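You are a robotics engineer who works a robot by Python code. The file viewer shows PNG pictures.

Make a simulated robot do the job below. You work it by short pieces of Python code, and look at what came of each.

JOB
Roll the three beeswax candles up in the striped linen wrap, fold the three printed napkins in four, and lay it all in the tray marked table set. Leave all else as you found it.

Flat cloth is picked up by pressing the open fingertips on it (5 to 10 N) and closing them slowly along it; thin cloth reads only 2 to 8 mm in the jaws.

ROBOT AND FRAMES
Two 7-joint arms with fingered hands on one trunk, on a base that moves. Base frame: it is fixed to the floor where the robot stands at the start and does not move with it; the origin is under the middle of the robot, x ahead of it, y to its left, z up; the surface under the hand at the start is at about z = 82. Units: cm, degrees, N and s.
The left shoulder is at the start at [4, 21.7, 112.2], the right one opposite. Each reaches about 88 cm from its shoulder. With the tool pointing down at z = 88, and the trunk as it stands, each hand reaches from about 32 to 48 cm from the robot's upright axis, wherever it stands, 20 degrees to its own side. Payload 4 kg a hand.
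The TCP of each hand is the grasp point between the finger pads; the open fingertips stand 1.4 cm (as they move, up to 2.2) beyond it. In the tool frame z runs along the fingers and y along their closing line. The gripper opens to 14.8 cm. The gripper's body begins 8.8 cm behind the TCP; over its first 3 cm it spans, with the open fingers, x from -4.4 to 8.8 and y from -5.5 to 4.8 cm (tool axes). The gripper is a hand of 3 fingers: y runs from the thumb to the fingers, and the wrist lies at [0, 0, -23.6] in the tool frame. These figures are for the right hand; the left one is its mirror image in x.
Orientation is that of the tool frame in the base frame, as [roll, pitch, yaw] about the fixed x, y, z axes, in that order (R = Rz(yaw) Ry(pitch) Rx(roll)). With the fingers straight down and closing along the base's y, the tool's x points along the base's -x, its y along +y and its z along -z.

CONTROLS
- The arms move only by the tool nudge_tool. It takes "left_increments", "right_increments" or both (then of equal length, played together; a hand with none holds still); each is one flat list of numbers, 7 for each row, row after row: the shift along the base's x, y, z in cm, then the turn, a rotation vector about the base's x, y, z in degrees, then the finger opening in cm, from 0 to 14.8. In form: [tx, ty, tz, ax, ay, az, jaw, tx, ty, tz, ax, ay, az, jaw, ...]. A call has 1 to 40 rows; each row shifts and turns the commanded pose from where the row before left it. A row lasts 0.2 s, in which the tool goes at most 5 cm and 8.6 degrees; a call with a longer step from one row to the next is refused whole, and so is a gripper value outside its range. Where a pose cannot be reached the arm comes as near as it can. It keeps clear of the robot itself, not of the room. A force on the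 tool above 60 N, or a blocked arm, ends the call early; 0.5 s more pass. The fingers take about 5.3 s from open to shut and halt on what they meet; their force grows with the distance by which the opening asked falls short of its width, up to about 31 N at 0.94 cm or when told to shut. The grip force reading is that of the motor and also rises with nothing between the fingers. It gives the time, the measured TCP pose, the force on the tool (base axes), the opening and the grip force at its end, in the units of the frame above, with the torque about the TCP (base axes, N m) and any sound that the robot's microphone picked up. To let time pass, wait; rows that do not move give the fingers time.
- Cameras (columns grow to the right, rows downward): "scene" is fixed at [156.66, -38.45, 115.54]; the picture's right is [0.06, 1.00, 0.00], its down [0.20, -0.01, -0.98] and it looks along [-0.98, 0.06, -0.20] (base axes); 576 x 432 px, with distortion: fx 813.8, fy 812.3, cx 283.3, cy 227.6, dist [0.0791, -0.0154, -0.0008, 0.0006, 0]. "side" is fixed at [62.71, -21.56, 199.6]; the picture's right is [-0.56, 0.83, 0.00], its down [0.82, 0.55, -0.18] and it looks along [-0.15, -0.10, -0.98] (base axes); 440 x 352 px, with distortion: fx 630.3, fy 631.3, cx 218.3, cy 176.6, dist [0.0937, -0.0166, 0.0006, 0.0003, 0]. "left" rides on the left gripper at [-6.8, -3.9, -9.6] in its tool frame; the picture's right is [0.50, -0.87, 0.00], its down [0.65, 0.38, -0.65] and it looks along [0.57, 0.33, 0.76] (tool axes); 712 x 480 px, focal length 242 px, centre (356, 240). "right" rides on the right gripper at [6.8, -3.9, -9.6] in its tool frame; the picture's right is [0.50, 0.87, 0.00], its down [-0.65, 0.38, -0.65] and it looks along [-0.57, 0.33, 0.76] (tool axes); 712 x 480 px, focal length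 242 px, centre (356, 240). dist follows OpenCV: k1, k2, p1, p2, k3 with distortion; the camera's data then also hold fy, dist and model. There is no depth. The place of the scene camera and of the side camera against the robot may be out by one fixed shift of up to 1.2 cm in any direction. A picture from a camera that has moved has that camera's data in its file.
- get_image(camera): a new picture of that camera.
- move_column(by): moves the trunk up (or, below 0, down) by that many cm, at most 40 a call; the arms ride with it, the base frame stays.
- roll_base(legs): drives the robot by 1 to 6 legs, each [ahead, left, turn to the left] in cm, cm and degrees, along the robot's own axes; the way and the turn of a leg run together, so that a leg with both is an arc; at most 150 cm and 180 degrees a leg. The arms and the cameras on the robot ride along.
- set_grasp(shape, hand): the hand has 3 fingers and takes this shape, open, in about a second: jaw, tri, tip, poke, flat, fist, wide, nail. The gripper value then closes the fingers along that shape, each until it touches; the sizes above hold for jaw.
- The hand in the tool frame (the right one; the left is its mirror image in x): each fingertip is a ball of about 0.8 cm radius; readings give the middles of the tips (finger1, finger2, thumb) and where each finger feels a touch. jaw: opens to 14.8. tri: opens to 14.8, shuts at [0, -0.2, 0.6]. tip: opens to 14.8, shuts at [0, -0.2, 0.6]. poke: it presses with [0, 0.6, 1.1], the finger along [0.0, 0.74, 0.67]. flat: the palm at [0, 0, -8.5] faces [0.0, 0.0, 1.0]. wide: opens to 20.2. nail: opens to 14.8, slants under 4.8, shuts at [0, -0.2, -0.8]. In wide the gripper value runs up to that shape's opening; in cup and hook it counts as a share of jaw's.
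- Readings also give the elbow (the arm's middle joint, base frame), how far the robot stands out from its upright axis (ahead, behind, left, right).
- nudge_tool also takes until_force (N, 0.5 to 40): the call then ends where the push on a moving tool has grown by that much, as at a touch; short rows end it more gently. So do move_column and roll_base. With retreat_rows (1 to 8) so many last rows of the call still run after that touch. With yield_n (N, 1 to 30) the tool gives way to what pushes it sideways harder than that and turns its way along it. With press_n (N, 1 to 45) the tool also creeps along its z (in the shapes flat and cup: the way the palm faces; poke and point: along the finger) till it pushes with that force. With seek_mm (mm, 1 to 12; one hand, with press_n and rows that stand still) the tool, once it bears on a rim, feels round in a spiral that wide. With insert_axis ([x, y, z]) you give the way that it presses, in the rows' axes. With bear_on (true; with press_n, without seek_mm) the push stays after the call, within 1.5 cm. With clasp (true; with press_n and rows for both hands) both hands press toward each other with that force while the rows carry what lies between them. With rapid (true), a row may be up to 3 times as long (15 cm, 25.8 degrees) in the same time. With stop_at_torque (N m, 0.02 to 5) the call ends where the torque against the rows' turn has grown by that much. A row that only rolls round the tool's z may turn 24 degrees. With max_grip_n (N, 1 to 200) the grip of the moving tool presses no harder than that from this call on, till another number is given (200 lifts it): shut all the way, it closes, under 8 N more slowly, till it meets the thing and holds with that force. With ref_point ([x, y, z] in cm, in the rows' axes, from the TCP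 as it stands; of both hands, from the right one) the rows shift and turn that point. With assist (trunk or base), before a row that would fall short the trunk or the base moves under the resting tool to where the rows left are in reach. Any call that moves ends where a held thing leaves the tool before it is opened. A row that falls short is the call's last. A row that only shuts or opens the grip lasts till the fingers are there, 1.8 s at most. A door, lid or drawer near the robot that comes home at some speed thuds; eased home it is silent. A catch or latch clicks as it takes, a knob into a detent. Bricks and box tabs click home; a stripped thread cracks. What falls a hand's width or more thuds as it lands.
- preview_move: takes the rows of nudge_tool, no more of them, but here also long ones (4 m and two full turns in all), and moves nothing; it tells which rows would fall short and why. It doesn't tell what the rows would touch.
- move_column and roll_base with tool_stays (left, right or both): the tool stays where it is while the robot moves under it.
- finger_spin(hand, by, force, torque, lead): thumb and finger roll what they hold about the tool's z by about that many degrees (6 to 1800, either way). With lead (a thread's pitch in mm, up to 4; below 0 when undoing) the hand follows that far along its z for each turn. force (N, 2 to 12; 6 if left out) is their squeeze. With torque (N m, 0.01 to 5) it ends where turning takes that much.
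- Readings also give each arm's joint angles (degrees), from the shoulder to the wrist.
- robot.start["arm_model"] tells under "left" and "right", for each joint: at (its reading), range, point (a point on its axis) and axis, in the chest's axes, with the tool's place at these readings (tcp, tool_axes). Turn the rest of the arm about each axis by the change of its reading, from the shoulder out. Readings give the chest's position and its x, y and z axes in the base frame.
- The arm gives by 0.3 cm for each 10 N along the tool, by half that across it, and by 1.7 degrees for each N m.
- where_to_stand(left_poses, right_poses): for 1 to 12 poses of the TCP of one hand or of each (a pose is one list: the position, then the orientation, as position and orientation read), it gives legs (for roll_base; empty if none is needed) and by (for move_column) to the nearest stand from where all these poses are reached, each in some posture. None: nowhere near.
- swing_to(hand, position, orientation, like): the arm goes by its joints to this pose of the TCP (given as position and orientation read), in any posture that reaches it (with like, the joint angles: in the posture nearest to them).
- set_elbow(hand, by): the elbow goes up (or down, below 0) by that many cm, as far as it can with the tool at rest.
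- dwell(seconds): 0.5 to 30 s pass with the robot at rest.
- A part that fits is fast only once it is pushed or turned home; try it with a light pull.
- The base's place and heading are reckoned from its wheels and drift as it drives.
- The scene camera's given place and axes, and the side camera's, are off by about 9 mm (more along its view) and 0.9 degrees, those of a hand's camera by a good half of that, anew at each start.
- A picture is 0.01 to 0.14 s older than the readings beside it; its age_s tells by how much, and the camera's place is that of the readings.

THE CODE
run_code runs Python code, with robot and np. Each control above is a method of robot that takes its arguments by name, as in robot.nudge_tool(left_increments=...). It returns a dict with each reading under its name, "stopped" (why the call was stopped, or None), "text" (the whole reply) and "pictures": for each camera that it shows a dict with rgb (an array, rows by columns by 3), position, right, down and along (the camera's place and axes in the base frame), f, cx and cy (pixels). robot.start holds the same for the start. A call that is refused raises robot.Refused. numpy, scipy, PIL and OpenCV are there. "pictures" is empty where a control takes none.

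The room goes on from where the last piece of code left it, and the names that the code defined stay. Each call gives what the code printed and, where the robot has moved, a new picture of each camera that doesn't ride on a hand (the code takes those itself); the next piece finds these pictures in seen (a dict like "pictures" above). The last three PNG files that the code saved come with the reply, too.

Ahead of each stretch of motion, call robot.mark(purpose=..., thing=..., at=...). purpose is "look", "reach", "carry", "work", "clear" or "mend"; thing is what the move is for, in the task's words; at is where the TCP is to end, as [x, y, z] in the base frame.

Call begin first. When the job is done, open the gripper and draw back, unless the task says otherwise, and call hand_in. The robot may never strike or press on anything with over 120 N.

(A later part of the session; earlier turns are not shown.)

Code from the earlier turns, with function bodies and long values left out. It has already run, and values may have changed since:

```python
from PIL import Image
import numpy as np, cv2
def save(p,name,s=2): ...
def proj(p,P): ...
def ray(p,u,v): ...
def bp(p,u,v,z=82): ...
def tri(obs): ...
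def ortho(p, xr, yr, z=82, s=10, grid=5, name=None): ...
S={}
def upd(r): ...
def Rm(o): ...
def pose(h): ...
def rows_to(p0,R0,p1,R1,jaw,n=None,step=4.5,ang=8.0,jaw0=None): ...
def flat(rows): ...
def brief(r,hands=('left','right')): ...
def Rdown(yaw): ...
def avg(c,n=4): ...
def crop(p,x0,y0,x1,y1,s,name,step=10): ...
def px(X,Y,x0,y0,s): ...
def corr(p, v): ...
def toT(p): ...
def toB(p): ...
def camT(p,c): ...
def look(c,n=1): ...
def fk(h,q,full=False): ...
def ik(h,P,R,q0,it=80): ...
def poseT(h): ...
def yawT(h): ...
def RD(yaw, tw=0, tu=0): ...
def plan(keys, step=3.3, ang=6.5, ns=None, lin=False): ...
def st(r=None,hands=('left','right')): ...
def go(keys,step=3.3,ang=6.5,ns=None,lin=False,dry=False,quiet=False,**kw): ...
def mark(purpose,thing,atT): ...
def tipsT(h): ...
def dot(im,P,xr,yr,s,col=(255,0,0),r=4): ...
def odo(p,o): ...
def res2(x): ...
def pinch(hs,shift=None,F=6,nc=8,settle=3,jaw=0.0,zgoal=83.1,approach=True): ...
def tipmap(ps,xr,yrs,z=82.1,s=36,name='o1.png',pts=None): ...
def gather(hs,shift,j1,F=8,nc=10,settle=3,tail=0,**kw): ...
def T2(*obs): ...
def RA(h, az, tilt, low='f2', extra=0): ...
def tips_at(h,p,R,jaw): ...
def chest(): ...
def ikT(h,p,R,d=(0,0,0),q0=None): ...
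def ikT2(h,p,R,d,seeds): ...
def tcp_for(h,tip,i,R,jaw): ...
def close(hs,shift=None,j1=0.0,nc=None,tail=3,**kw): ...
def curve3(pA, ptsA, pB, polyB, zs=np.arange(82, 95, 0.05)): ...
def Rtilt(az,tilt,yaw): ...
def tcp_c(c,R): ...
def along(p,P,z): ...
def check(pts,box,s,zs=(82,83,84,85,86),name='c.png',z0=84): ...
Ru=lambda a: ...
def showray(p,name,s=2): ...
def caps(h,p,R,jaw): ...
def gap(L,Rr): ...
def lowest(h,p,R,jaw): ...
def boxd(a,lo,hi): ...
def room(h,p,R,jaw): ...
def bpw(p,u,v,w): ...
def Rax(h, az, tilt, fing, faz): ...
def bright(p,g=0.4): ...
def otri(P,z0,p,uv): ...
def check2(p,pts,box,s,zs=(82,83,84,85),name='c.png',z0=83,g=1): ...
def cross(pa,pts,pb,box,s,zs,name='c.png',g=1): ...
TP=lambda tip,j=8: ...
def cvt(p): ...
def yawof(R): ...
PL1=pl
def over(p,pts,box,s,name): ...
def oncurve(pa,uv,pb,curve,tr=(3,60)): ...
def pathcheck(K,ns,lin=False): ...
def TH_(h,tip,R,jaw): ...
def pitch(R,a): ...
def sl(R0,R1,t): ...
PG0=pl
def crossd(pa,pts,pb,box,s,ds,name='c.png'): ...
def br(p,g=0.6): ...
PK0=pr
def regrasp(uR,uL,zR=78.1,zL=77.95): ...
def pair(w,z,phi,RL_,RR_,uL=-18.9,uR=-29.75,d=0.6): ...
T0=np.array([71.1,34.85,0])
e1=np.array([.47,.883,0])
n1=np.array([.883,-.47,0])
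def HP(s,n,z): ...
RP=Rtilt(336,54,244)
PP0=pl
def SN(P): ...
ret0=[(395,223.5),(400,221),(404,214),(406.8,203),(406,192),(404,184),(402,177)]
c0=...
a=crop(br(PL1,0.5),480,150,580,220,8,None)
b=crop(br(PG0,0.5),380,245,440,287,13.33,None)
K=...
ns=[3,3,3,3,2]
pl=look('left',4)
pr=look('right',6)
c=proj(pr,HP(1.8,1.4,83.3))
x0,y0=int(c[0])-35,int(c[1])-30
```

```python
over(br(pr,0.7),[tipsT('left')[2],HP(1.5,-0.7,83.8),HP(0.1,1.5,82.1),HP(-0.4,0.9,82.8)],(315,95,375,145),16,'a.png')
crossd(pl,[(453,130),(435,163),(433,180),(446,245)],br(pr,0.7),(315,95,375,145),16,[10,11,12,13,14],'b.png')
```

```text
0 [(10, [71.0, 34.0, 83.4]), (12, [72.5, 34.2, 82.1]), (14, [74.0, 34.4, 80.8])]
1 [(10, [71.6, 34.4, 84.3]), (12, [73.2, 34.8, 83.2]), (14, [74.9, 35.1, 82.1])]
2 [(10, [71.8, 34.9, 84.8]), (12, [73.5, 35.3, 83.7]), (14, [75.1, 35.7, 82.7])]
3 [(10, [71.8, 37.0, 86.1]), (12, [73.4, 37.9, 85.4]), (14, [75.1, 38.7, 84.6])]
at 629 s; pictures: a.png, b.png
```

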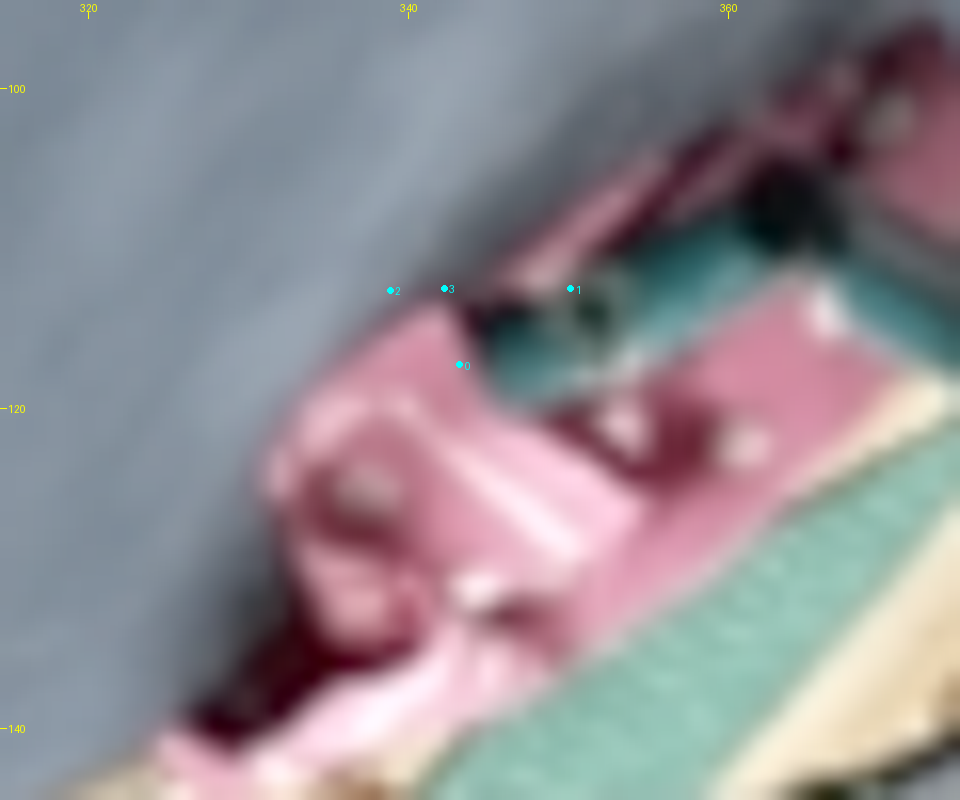

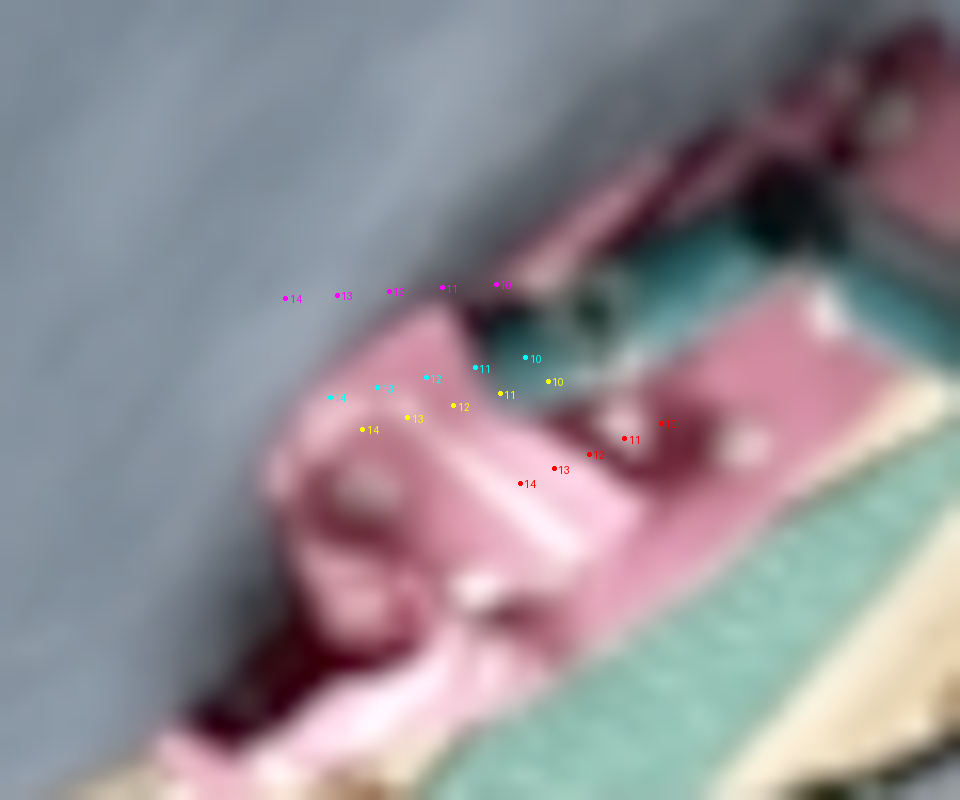

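```python
K={'left':[TH_('left',HP(1.65,1.85,83.15),Rtilt(336,52,244),7),TH_('left',HP(1.65,1.9,83.2),Rtilt(336,48,243),4.5),TH_('left',HP(1.65,1.95,83.3),Rtilt(336,43,242),2.3),TH_('left',HP(1.65,2.0,83.45),Rtilt(336,39,241),0),(None,None,0)]}
ns=[4,5,4,4,2]
pathcheck(K,ns); go(K,ns=ns,max_grip_n=15)
pl=look('left',4); print([SN(t) for t in tipsT('left')], S['left_fingertips'])
crop(br(pl,0.6),270,120,470,300,6,'b.png')
```

```text
room {('left', 'slab'): (0.29, 8)} gap (48.48, 2)
t 633.2 stopped: None 
  left [73.92 35.2  84.43] [  39.2    3.2 -117.9] F [ 0.6 -1.3 -0.6] w 1.3 g 14.8 J [46, 42, -36, 93, -151, 84, 157]
[array([ 1. ,  2.7, 84.5]), array([ 2.1,  2.7, 84.6]), array([ 1.7,  1.9, 83.6])] [[-0.6, 0.32, 0.15], [0.46, 0.42, 0.14], [0.01, -0.87, 0.33]]
at 633 s; pictures: scene, side, b.png
```

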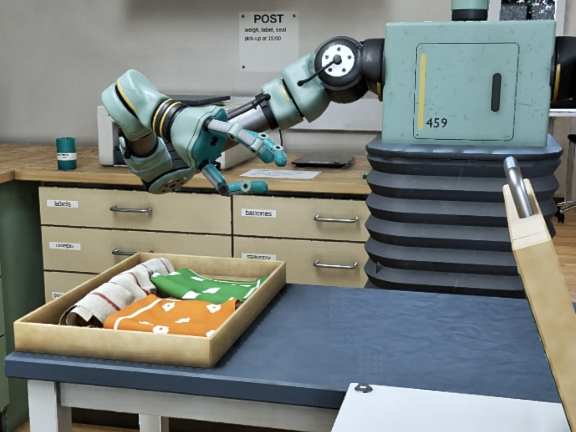

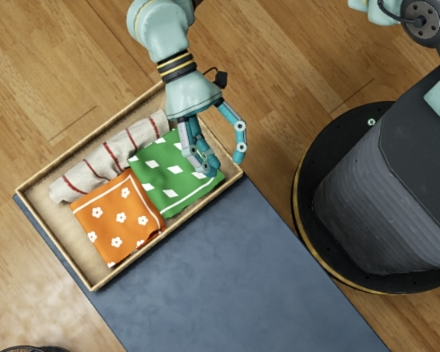

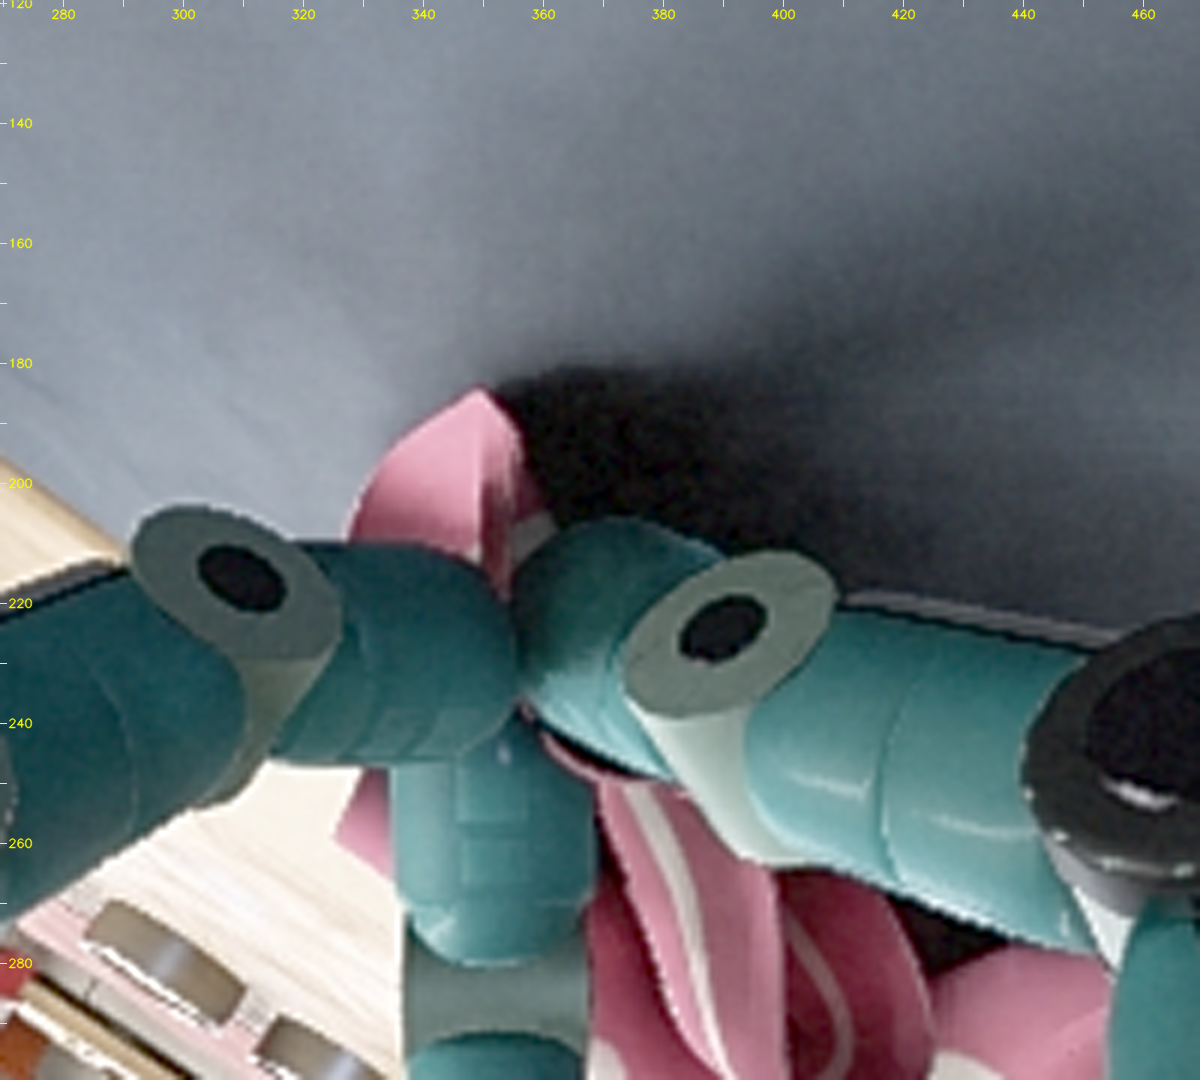

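```python
p0,R0=poseT('left')
mark('carry','pink napkin',(59,8,121))
go({'left':[(p0+[0,0.6,2.2],R0,0),(p0+[-0.3,2.0,8],Rtilt(334,36,236),0)]},ns=[3,4])
pl=look('left',4); pr=look('right',6)
crop(br(pl,0.6),250,100,560,380,4,'b.png'); crop(br(pr,0.7),300,85,400,175,10,'a.png')
```

```text
t 635.2 stopped: None 
  left [73.59 37.19 92.41] [  35.5    4.5 -122.6] F [ 0.8 -1.6 -0.6] w 1.28 g 15.2 J [59, 46, -39, 92, -145, 96, 148]
at 635 s; pictures: scene, side, b.png, a.png
```

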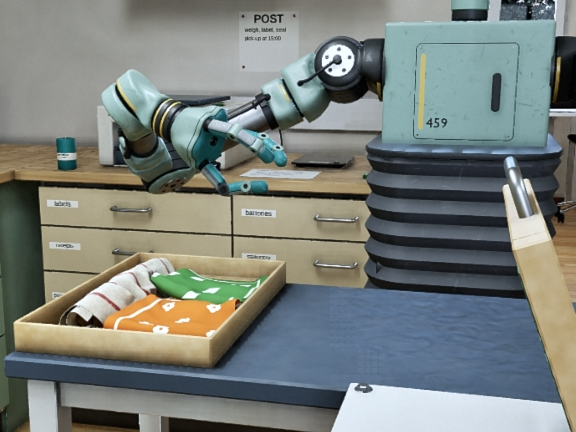

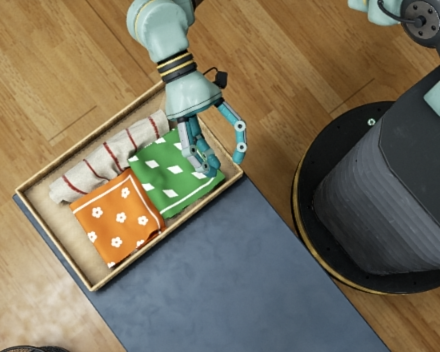

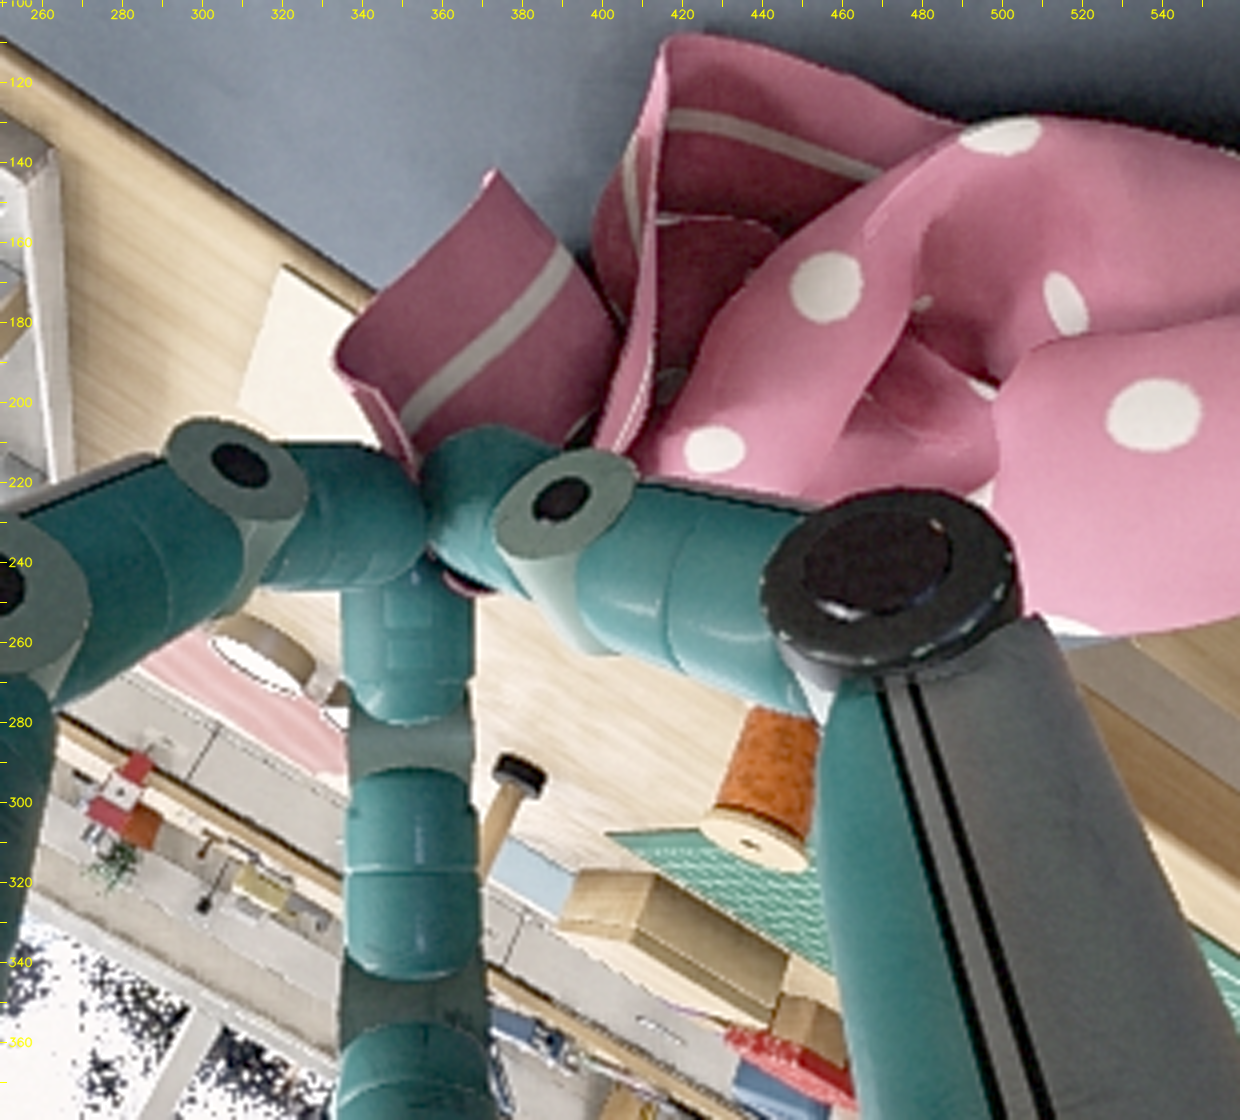

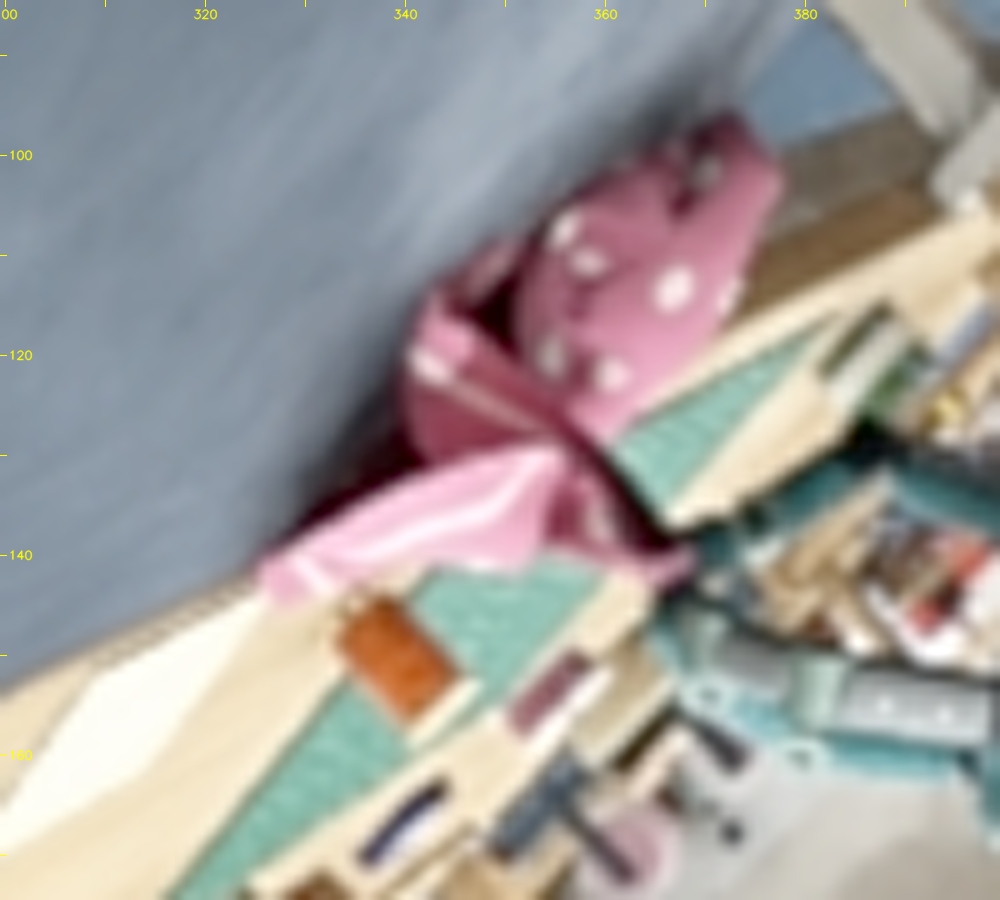

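```python
K={'left':[((71,38,103),Rtilt(332,32,225),0),((67,35,114),Rtilt(328,28,210),0),((62,24,120.5),Rtilt(320,26,194),0),((59,10,121),Rtilt(312,25,178),0)]}
ns=[5,6,6,8]
pathcheck(K,ns); go(K,ns=ns); upd(robot.dwell(seconds=1.5))
pl=look('left',4);pr=look('right',4);ps=look('scene',4);pt=look('side',4)
save(br(pl,0.8),'a.png',2); save(br(pr,0.8),'b.png',2); crop(ps,360,0,576,340,3,'c.png')
```

```text
room {} gap (31.22, 24)
t 641.3 stopped: None 
  left [ 59.01   9.89 120.99] [  18.5   17.2 -179.1] F [ 0.4  0.2 -0.8] w 1.28 g 15.2 J [109, 19, -59, 90, -130, 131, 117]
at 644 s; pictures: scene, side, a.png, b.png, c.png
```

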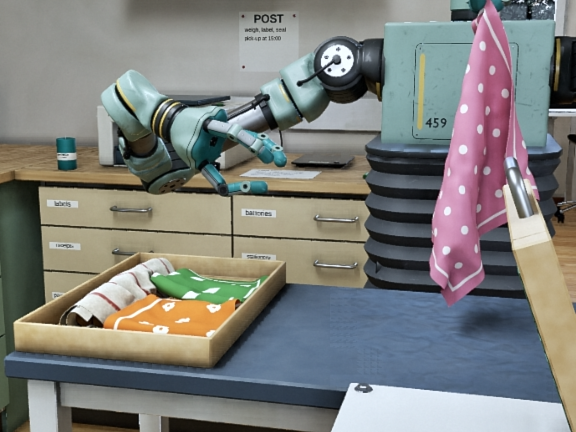

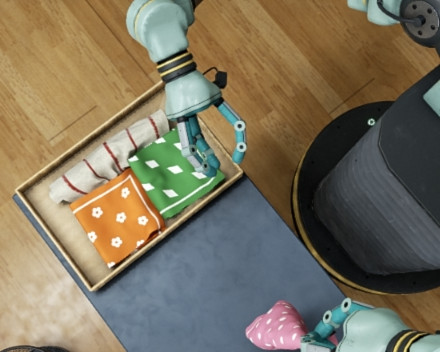

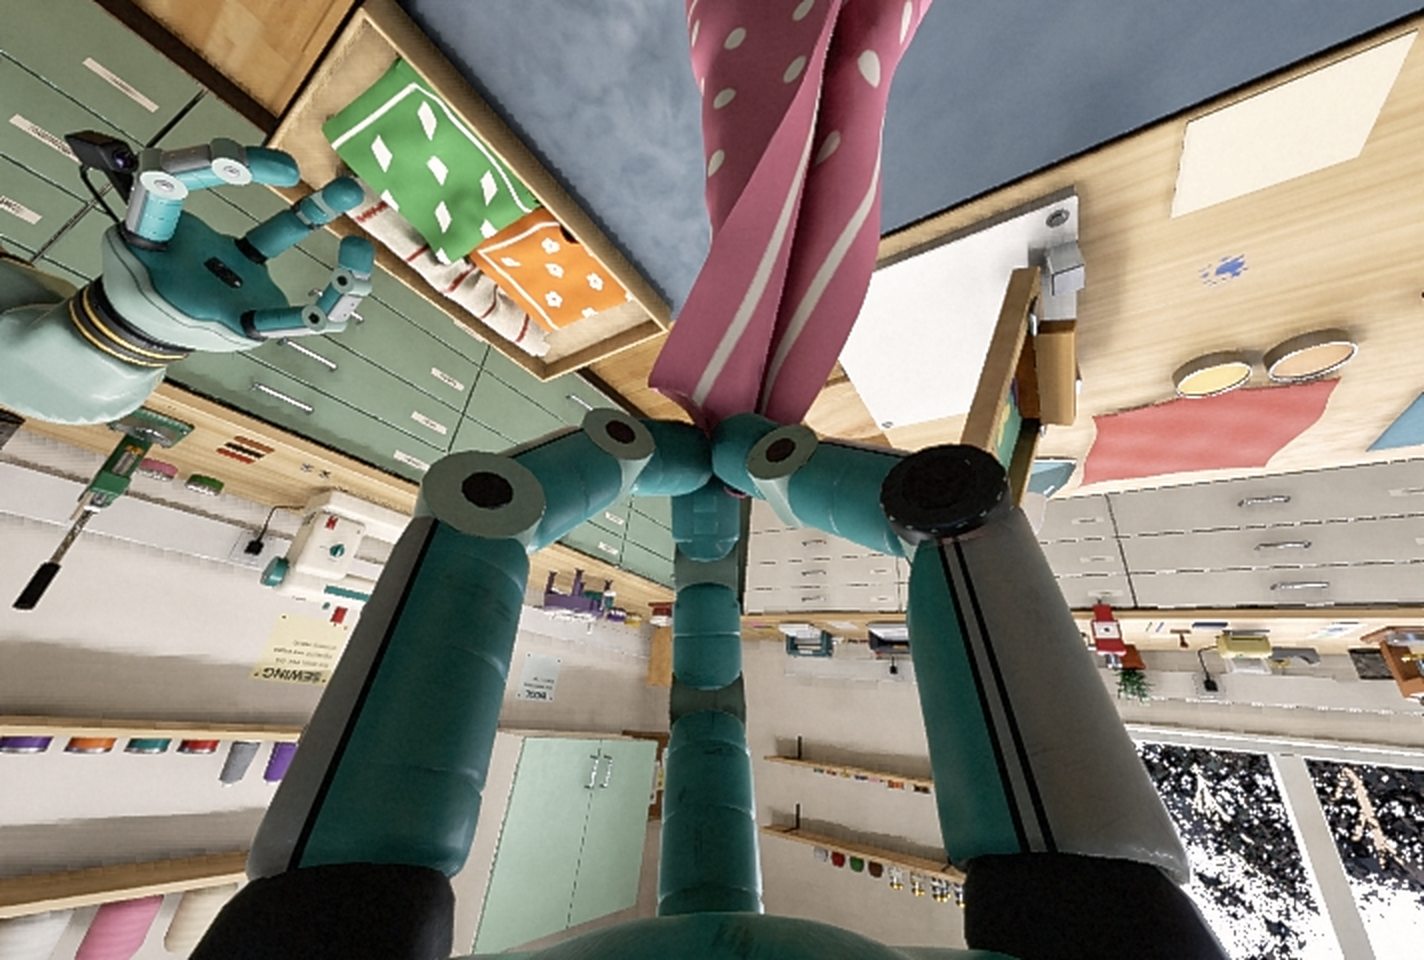

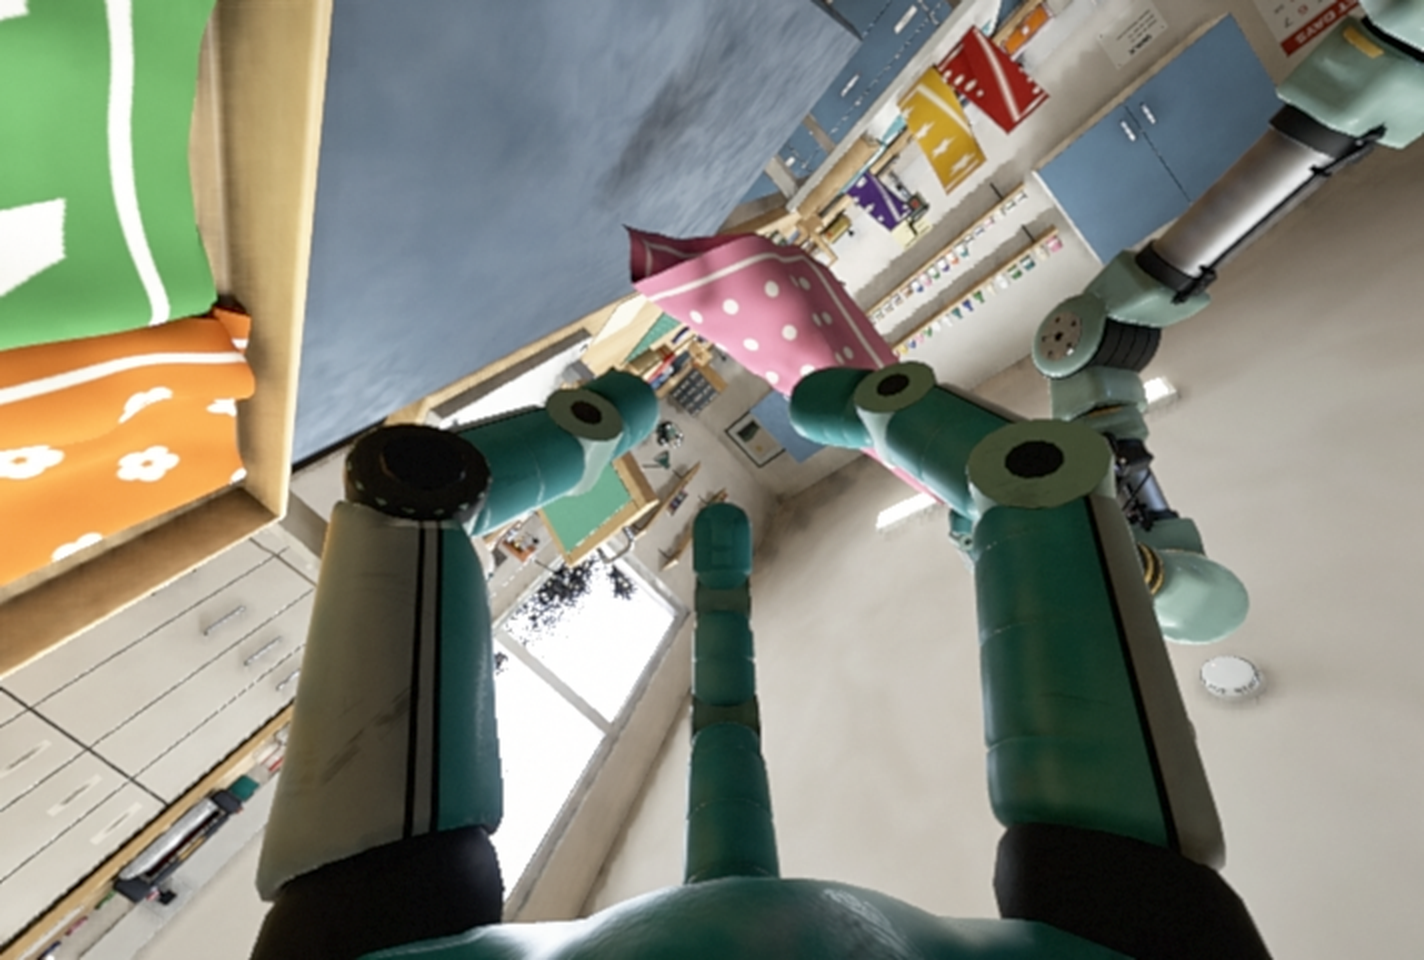

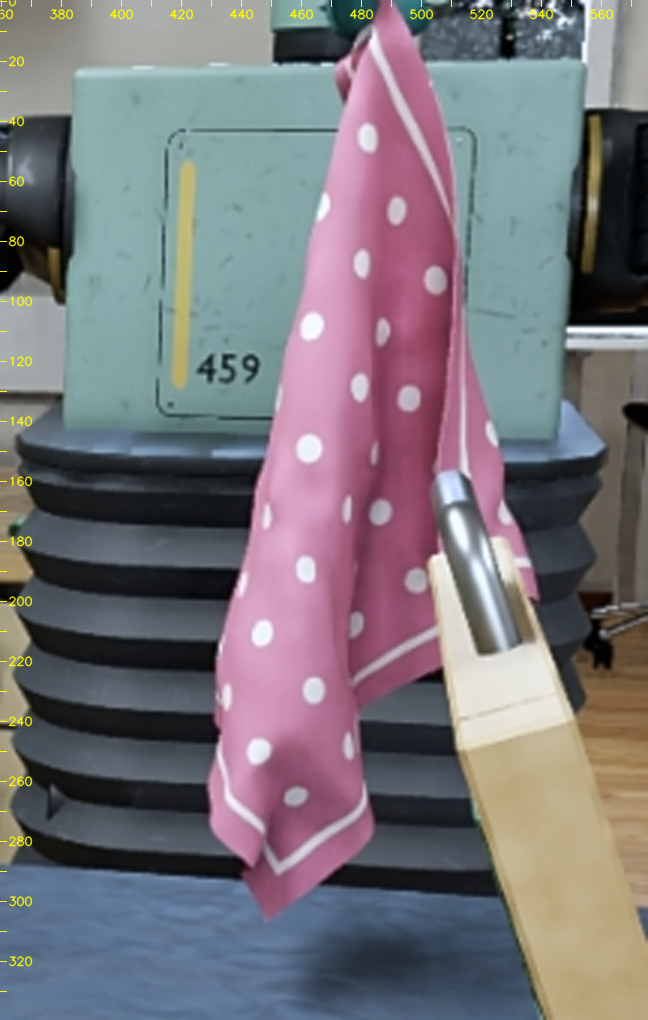

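```python
K={'left':[((59,7.5,121.3),Rtilt(310,24,118),0),((59,5,121.5),Rtilt(308,23,58),0)]}
pathcheck(K,[9,9]); mark('work','pink napkin',(59,5,121.5)); go(K,ns=[9,9]); upd(robot.dwell(seconds=1.5))
pl=look('left',4);pr=look('right',4);ps=look('scene',4);pt=look('side',4)
a=crop(br(pl,0.8),200,0,520,280,3,None); b=crop(br(pr,0.8),240,20,560,300,3,None); Image.fromarray(np.hstack([a,b])).save('a.png')
crop(ps,340,0,540,340,3,'c.png'); crop(pt,200,240,340,352,6,'b.png')
```

```text
room {} gap (27.59, 17)
t 647.7 stopped: None 
  left [ 59.1    4.93 121.49] [-21.8   7.9  56.4] F [ 0.3 -0.4 -0.9] w 1.08 g 15.2 J [118, 14, -73, 81, -112, 115, 4]
at 651 s; pictures: scene, side, a.png, c.png, b.png
```

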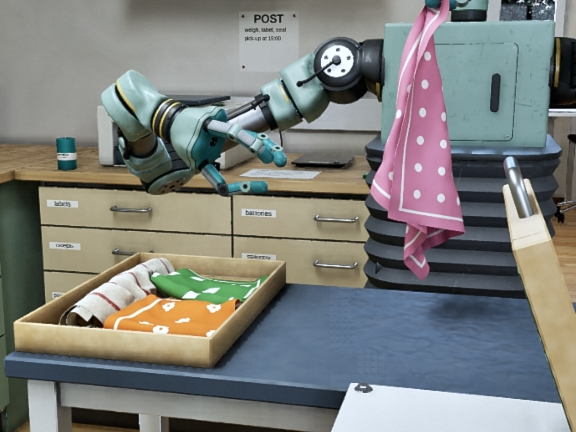

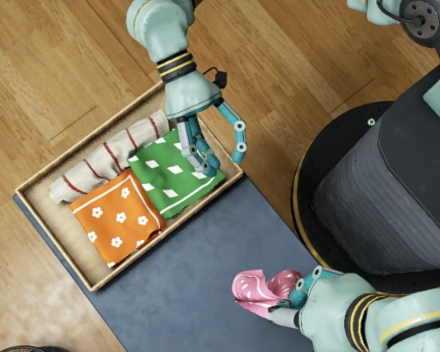

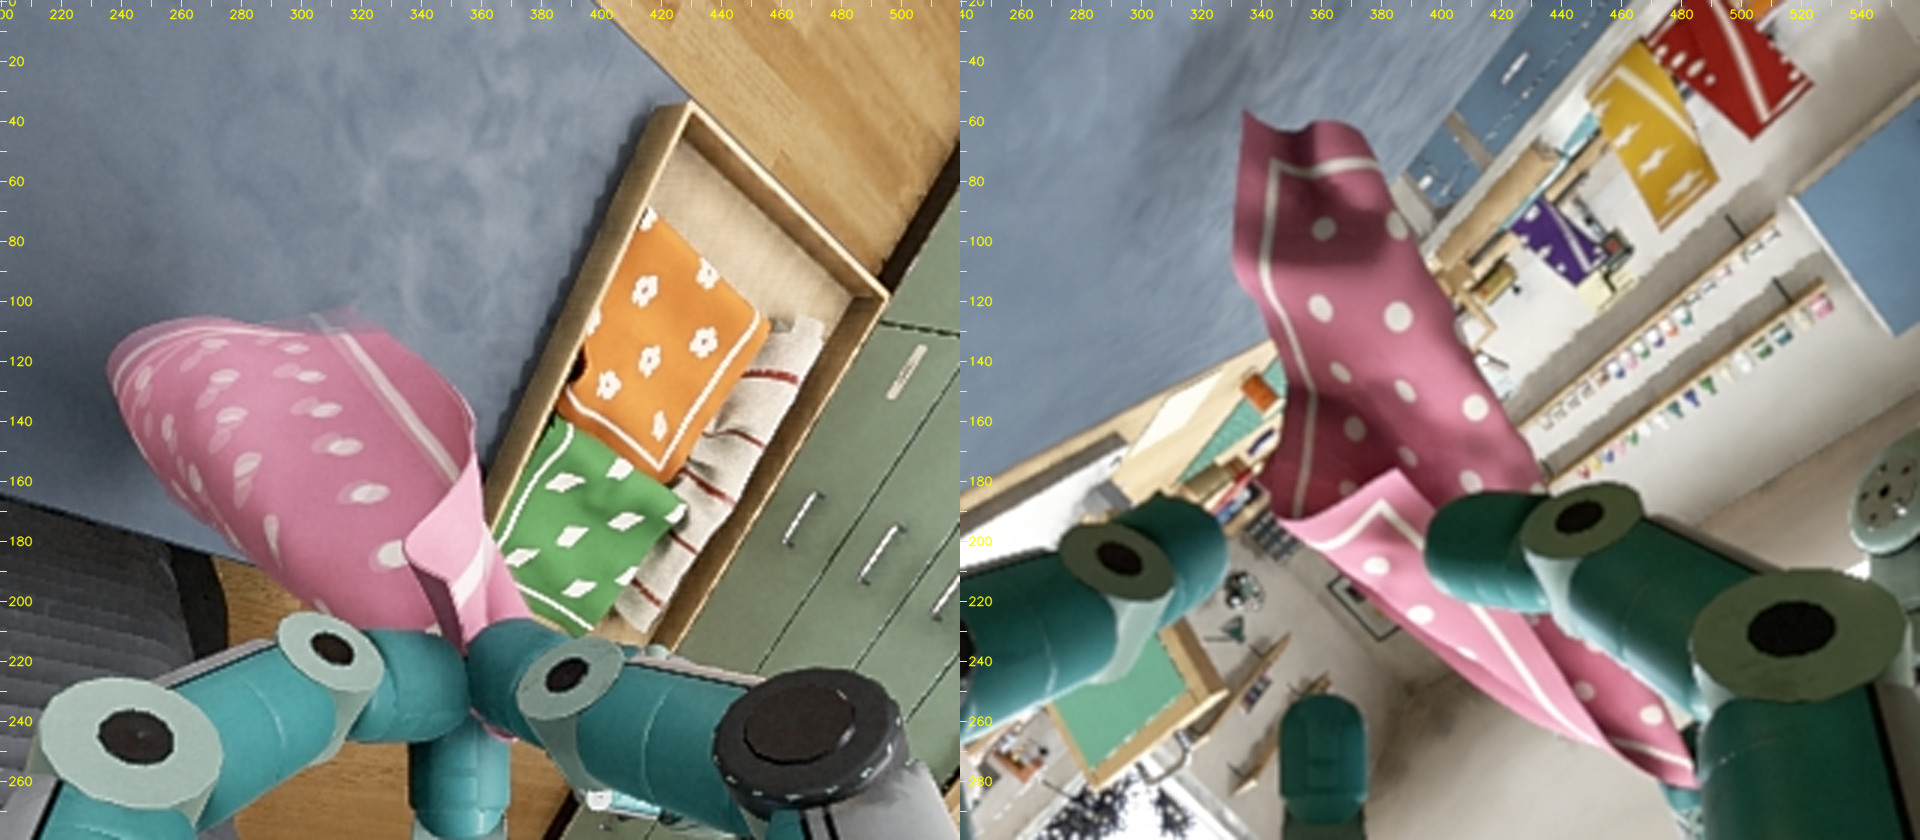

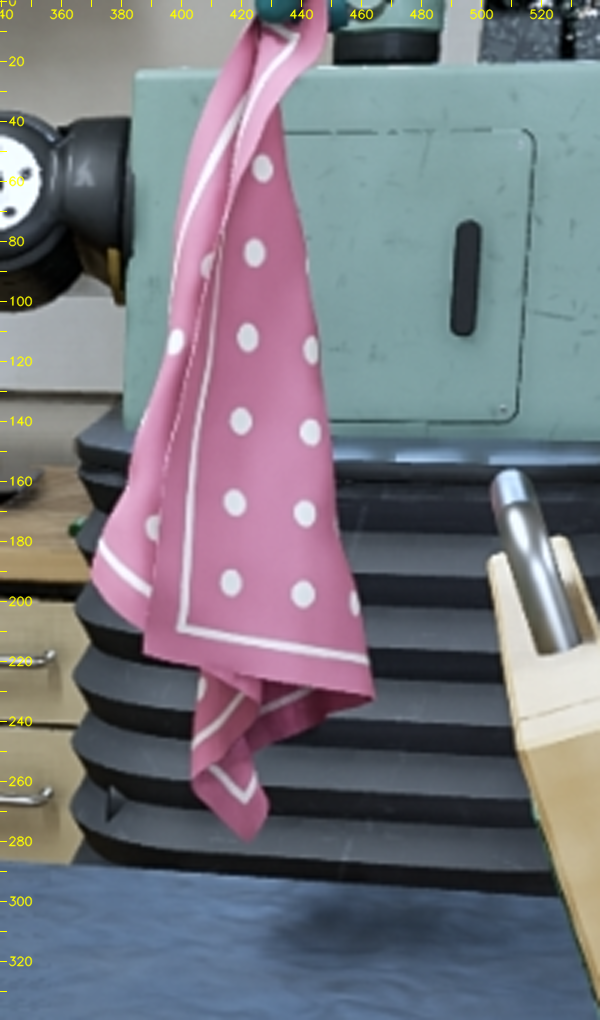

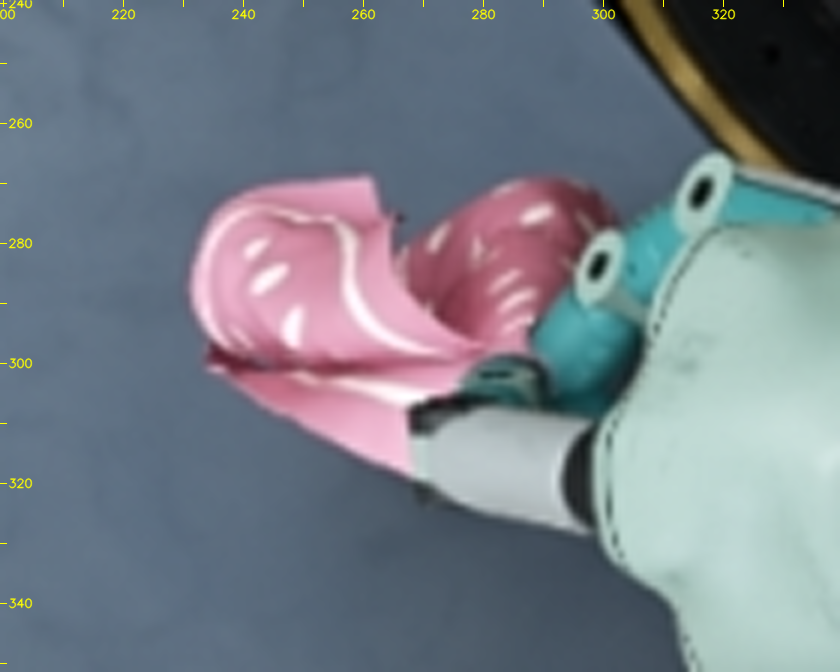

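```python
pl=look('left',3);pr=look('right',4);ps=look('scene',4);pt=look('side',4)
a=crop(br(pr,0.8),330,150,430,250,7,None); b=crop(br(pt,0.9),225,255,295,325,10,None); Image.fromarray(np.hstack([a,b])).save('a.png')
crop(ps,355,130,435,240,8,'c.png')
```

```text
at 651 s; pictures: a.png, c.png
```

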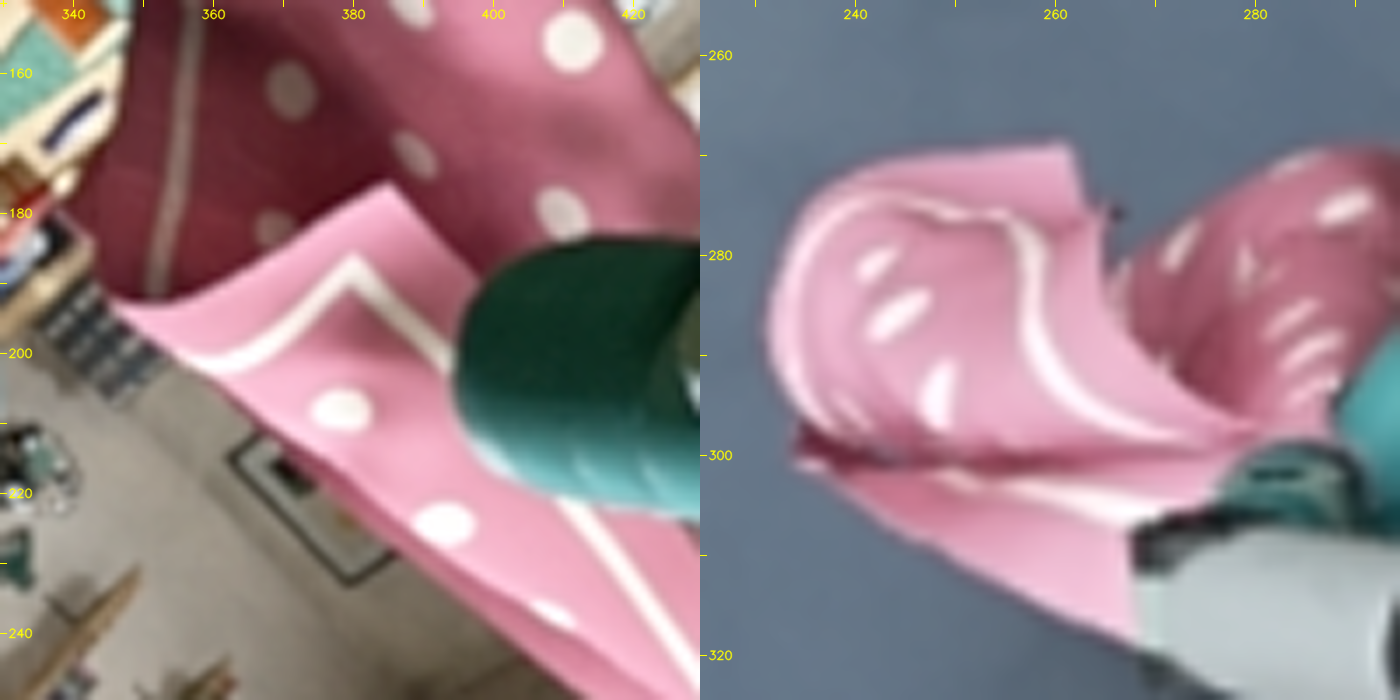

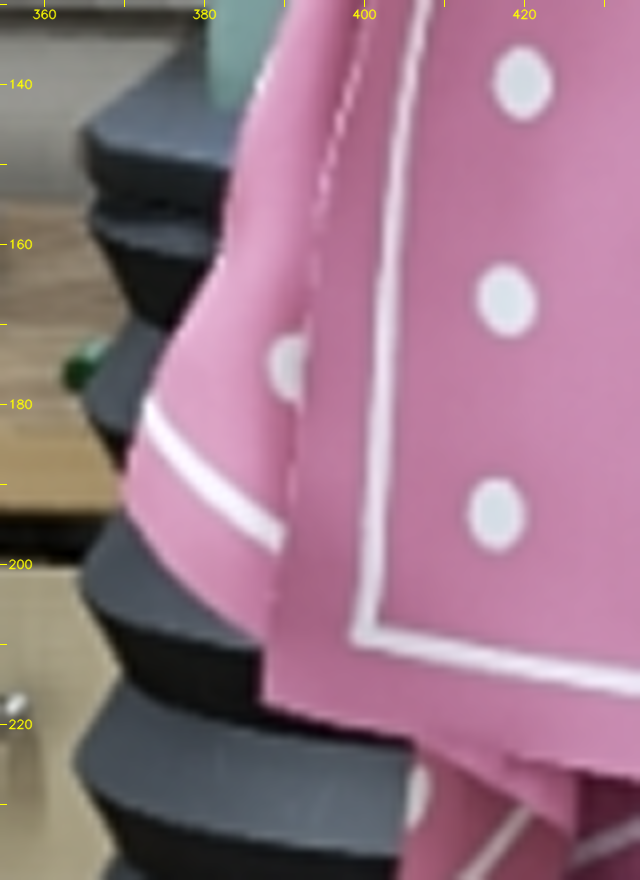

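```python
print('tip',tri([(pr,384.5,175.5),(pt,261.3,268.7)]))
print('white',tri([(pr,380,186),(pt,256.5,276)]))
for q in [(255,269),(248,269.5),(241,270.5),(236,274),(232.5,280)]:
    print('bottom hem',q,oncurve(pt,q,pr,[(384.5,175.5),(375,181),(365,188),(357,192.5),(350,193),(345,192)],tr=(80,125)))
for q in [(388,180),(392,184.5),(397,190)]:
    print('hem1',q,oncurve(pr,q,pt,[(261.3,268.7),(262.5,273),(263,277),(264.5,277),(265,284),(268,290),(275,296)],tr=(20,45)))
for q in [(378,208),(393,224)]:
    print('dot',q,[tri([(pr,*q),(pt,*r)]) for r in [(242,280.5),(244.5,286),(248,294)]])
print('near lobe',[bp(pt,*q,z).round(1) for q,z in [((290,269),97),((278,274),97),((268,281),97)]])
a=ortho(pt,(48,70),(-8,14),99,s=36,grid=2); Image.fromarray(a).save('a.png'); print(tipsT('left').mean(0))
```

```text
tip (array([57.75, -0.45, 99.65]), [0.09, 0.09])
white (array([ 59.19,  -0.1 , 100.27]), [0.02, 0.02])
bottom hem (255, 269) (array([58.6, -1.1, 99.4]), 0.0)
bottom hem (248, 269.5) (array([59.5, -1.7, 99.2]), 0.1)
bottom hem (241, 270.5) (array([60.5, -2.3, 98.9]), 0.1)
bottom hem (236, 274) (array([61.4, -2.3, 98.5]), 0.0)
bottom hem (232.5, 280) (array([62.4, -1.9, 97.8]), 0.0)
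hem1 (388, 180) (array([ 59.1,   2.4, 100.6]), 0.0)
hem1 (392, 184.5) (array([ 59.2,   2.6, 101.4]), 0.0)
hem1 (397, 190) (array([ 59.2,   2.7, 102.4]), 0.1)
dot (378, 208) [(array([ 61.33,  -0.89, 102.17]), [0.17, 0.17]), (array([ 61.67,  -0.09, 102.29]), [0.03, 0.03]), (array([ 62.17,   1.06, 102.46]), [0.16, 0.16])]
dot (393, 224) [(array([ 61.4 ,  -0.88, 105.09]), [0.25, 0.25]), (array([ 61.73,  -0.1 , 105.28]), [0.11, 0.11]), (array([ 62.22,   1.01, 105.56]), [0.07, 0.07])]
near lobe [array([54. ,  2.4, 97. ]), array([56. ,  1.9, 97. ]), array([58. ,  1.7, 97. ])]
[ 59.23   4.9  121.27]
at 651 s; pictures: a.png
```

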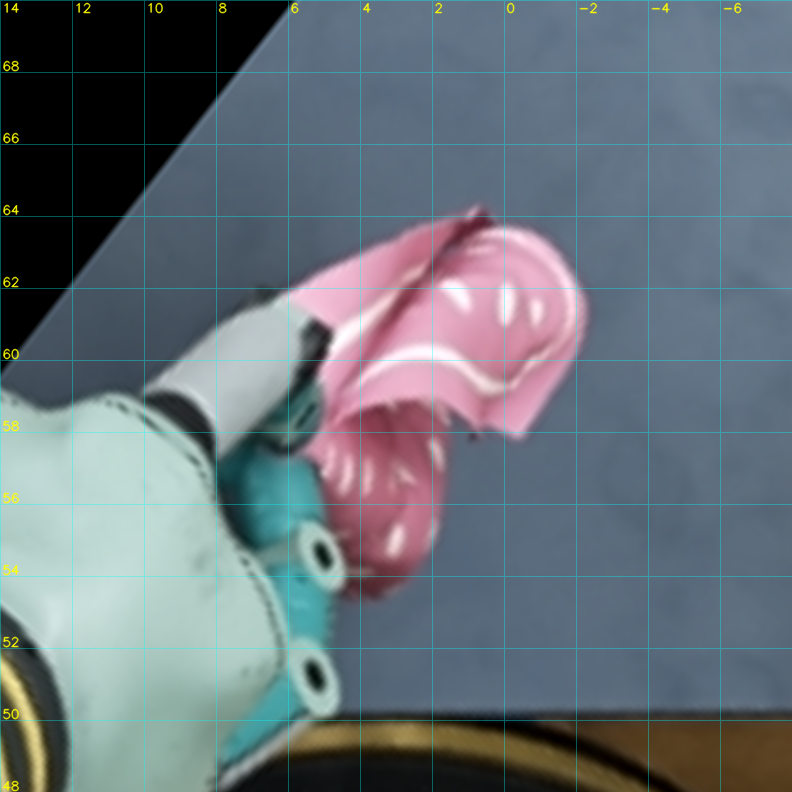

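```python
cF=np.array([59.15,-0.15,100.2])
for az,tl,off in [(32,98,5),(36,96,5),(30,92,5)]:
    RF=Rtilt(az,tl,az+off); zF=RF.apply([0,0,1])
    K={'right':[(cF-zF*9+[2,-3,0],sl(poseT('right')[1],RF,0.65),4.0),(cF-zF*4.2,RF,4.0),(cF-zF*0.6,RF,4.0)]}
    print(az,tl,tips_at('right',cF-zF*0.6,RF,4).round(1).tolist()); a=caps('right',cF-zF*0.6,RF,4.0); print(' f1 knuckle',a[7].round(1),' f2 knuckle',a[19].round(1),' th knuckle',a[31].round(1))
    pathcheck(K,[9,5,3]); go(K,ns=[9,5,3],dry=True)
```

```text
32 98 [[58.8, 1.0, 97.7], [58.0, 1.0, 102.5], [60.6, -2.5, 100.4]]
 f1 knuckle [54.4 -0.  93.9  1.1]  f2 knuckle [ 52.6  -0.  104.6   1.1]  th knuckle [ 58.3  -8.  100.1   1.1]
room {} gap (15.87, 16)
17 rows; right hand would fall short: row 10, 11, 12 (row 10: joint 4 at its end (1 is at the shoulder); short by 1.2 cm and 6.0 degrees; another posture of the arm reaches the last pose; with assist the robot looks for a place from which the rows are in reach)
right fingertips at the last pose, as now bent (base frame): [[56.5, -16.4, 97.8], [55.7, -16.2, 102.5], [57.1, -20.3, 100.5]]
36 96 [[58.7, 1.0, 97.7], [58.0, 1.0, 102.5], [60.8, -2.4, 100.4]]
 f1 knuckle [54.2 -0.5 94.1  1.1]  f2 knuckle [ 52.8  -0.4 104.8   1.1]  th knuckle [ 58.9  -8.  100.2   1.1]
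room {} gap (15.75, 16)
17 rows; every row is in reach
right fingertips at the last pose, as now bent (base frame): [[56.3, -16.5, 97.7], [55.7, -16.3, 102.5], [57.3, -20.2, 100.4]]
30 92 [[58.6, 0.9, 97.7], [58.3, 1.2, 102.5], [60.5, -2.6, 100.4]]
 f1 knuckle [53.8 -0.2 94.4  1.1]  f2 knuckle [ 53.1   0.5 105.1   1.1]  th knuckle [ 58.1  -7.9 100.6   1.1]
room {} gap (15.12, 16)
17 rows; right hand would fall short: row 9, 10, 11, 12, 13, 14 (row 9: joint 4 at its end (1 is at the shoulder); short by 1.1 cm and 6.0 degrees; another posture of the arm reaches the last pose; with assist the robot looks for a place from which the rows are in reach)
right fingertips at the last pose, as now bent (base frame): [[56.3, -16.5, 97.7], [56.0, -16.1, 102.5], [57.0, -20.3, 100.5]]
at 651 s; pictures: scene, side
```

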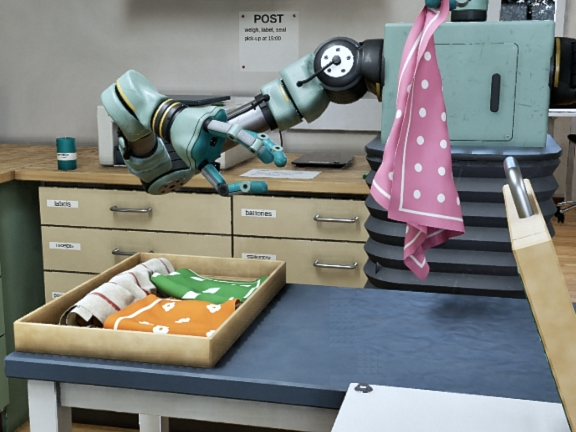

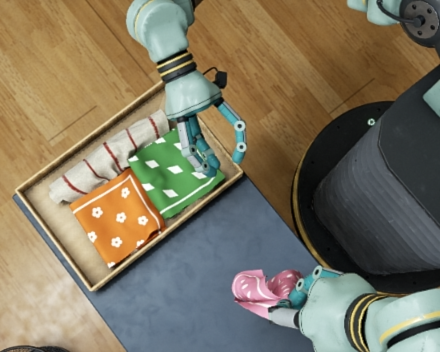

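```python
RF=Rtilt(36,96,41); zF=RF.apply([0,0,1])
K={'right':[(cF-zF*9+[2,-3,0],sl(poseT('right')[1],RF,0.65),4.0),(cF-zF*4.2,RF,4.0)]}
mark('reach','pink napkin',cF-zF*0.6); go(K,ns=[9,5])
pr0=pr; pr=look('right',4);ps=look('scene',4);pt=look('side',4)
T=list(tips_at('right',cF-zF*0.6,RF,4))
over(br(pr,0.7),[cF,(57.75,-0.45,99.65)]+T,(260,130,460,310),5,'a.png'); over(pt,[cF,(57.75,-0.45,99.65)]+T,(215,220,325,320),9,'b.png'); over(ps,[cF]+T,(320,130,430,250),7,'c.png')
```

```text
t 654.1 stopped: None 
  right [55.68 -2.54 99.76] [-140.   -82.6  175.9] F [1.7 2.3 2.1] w 3.82 g 0.1 J [5, 24, -12, 142, -160, 46, 76]
at 655 s; pictures: scene, side, a.png, b.png, c.png
```

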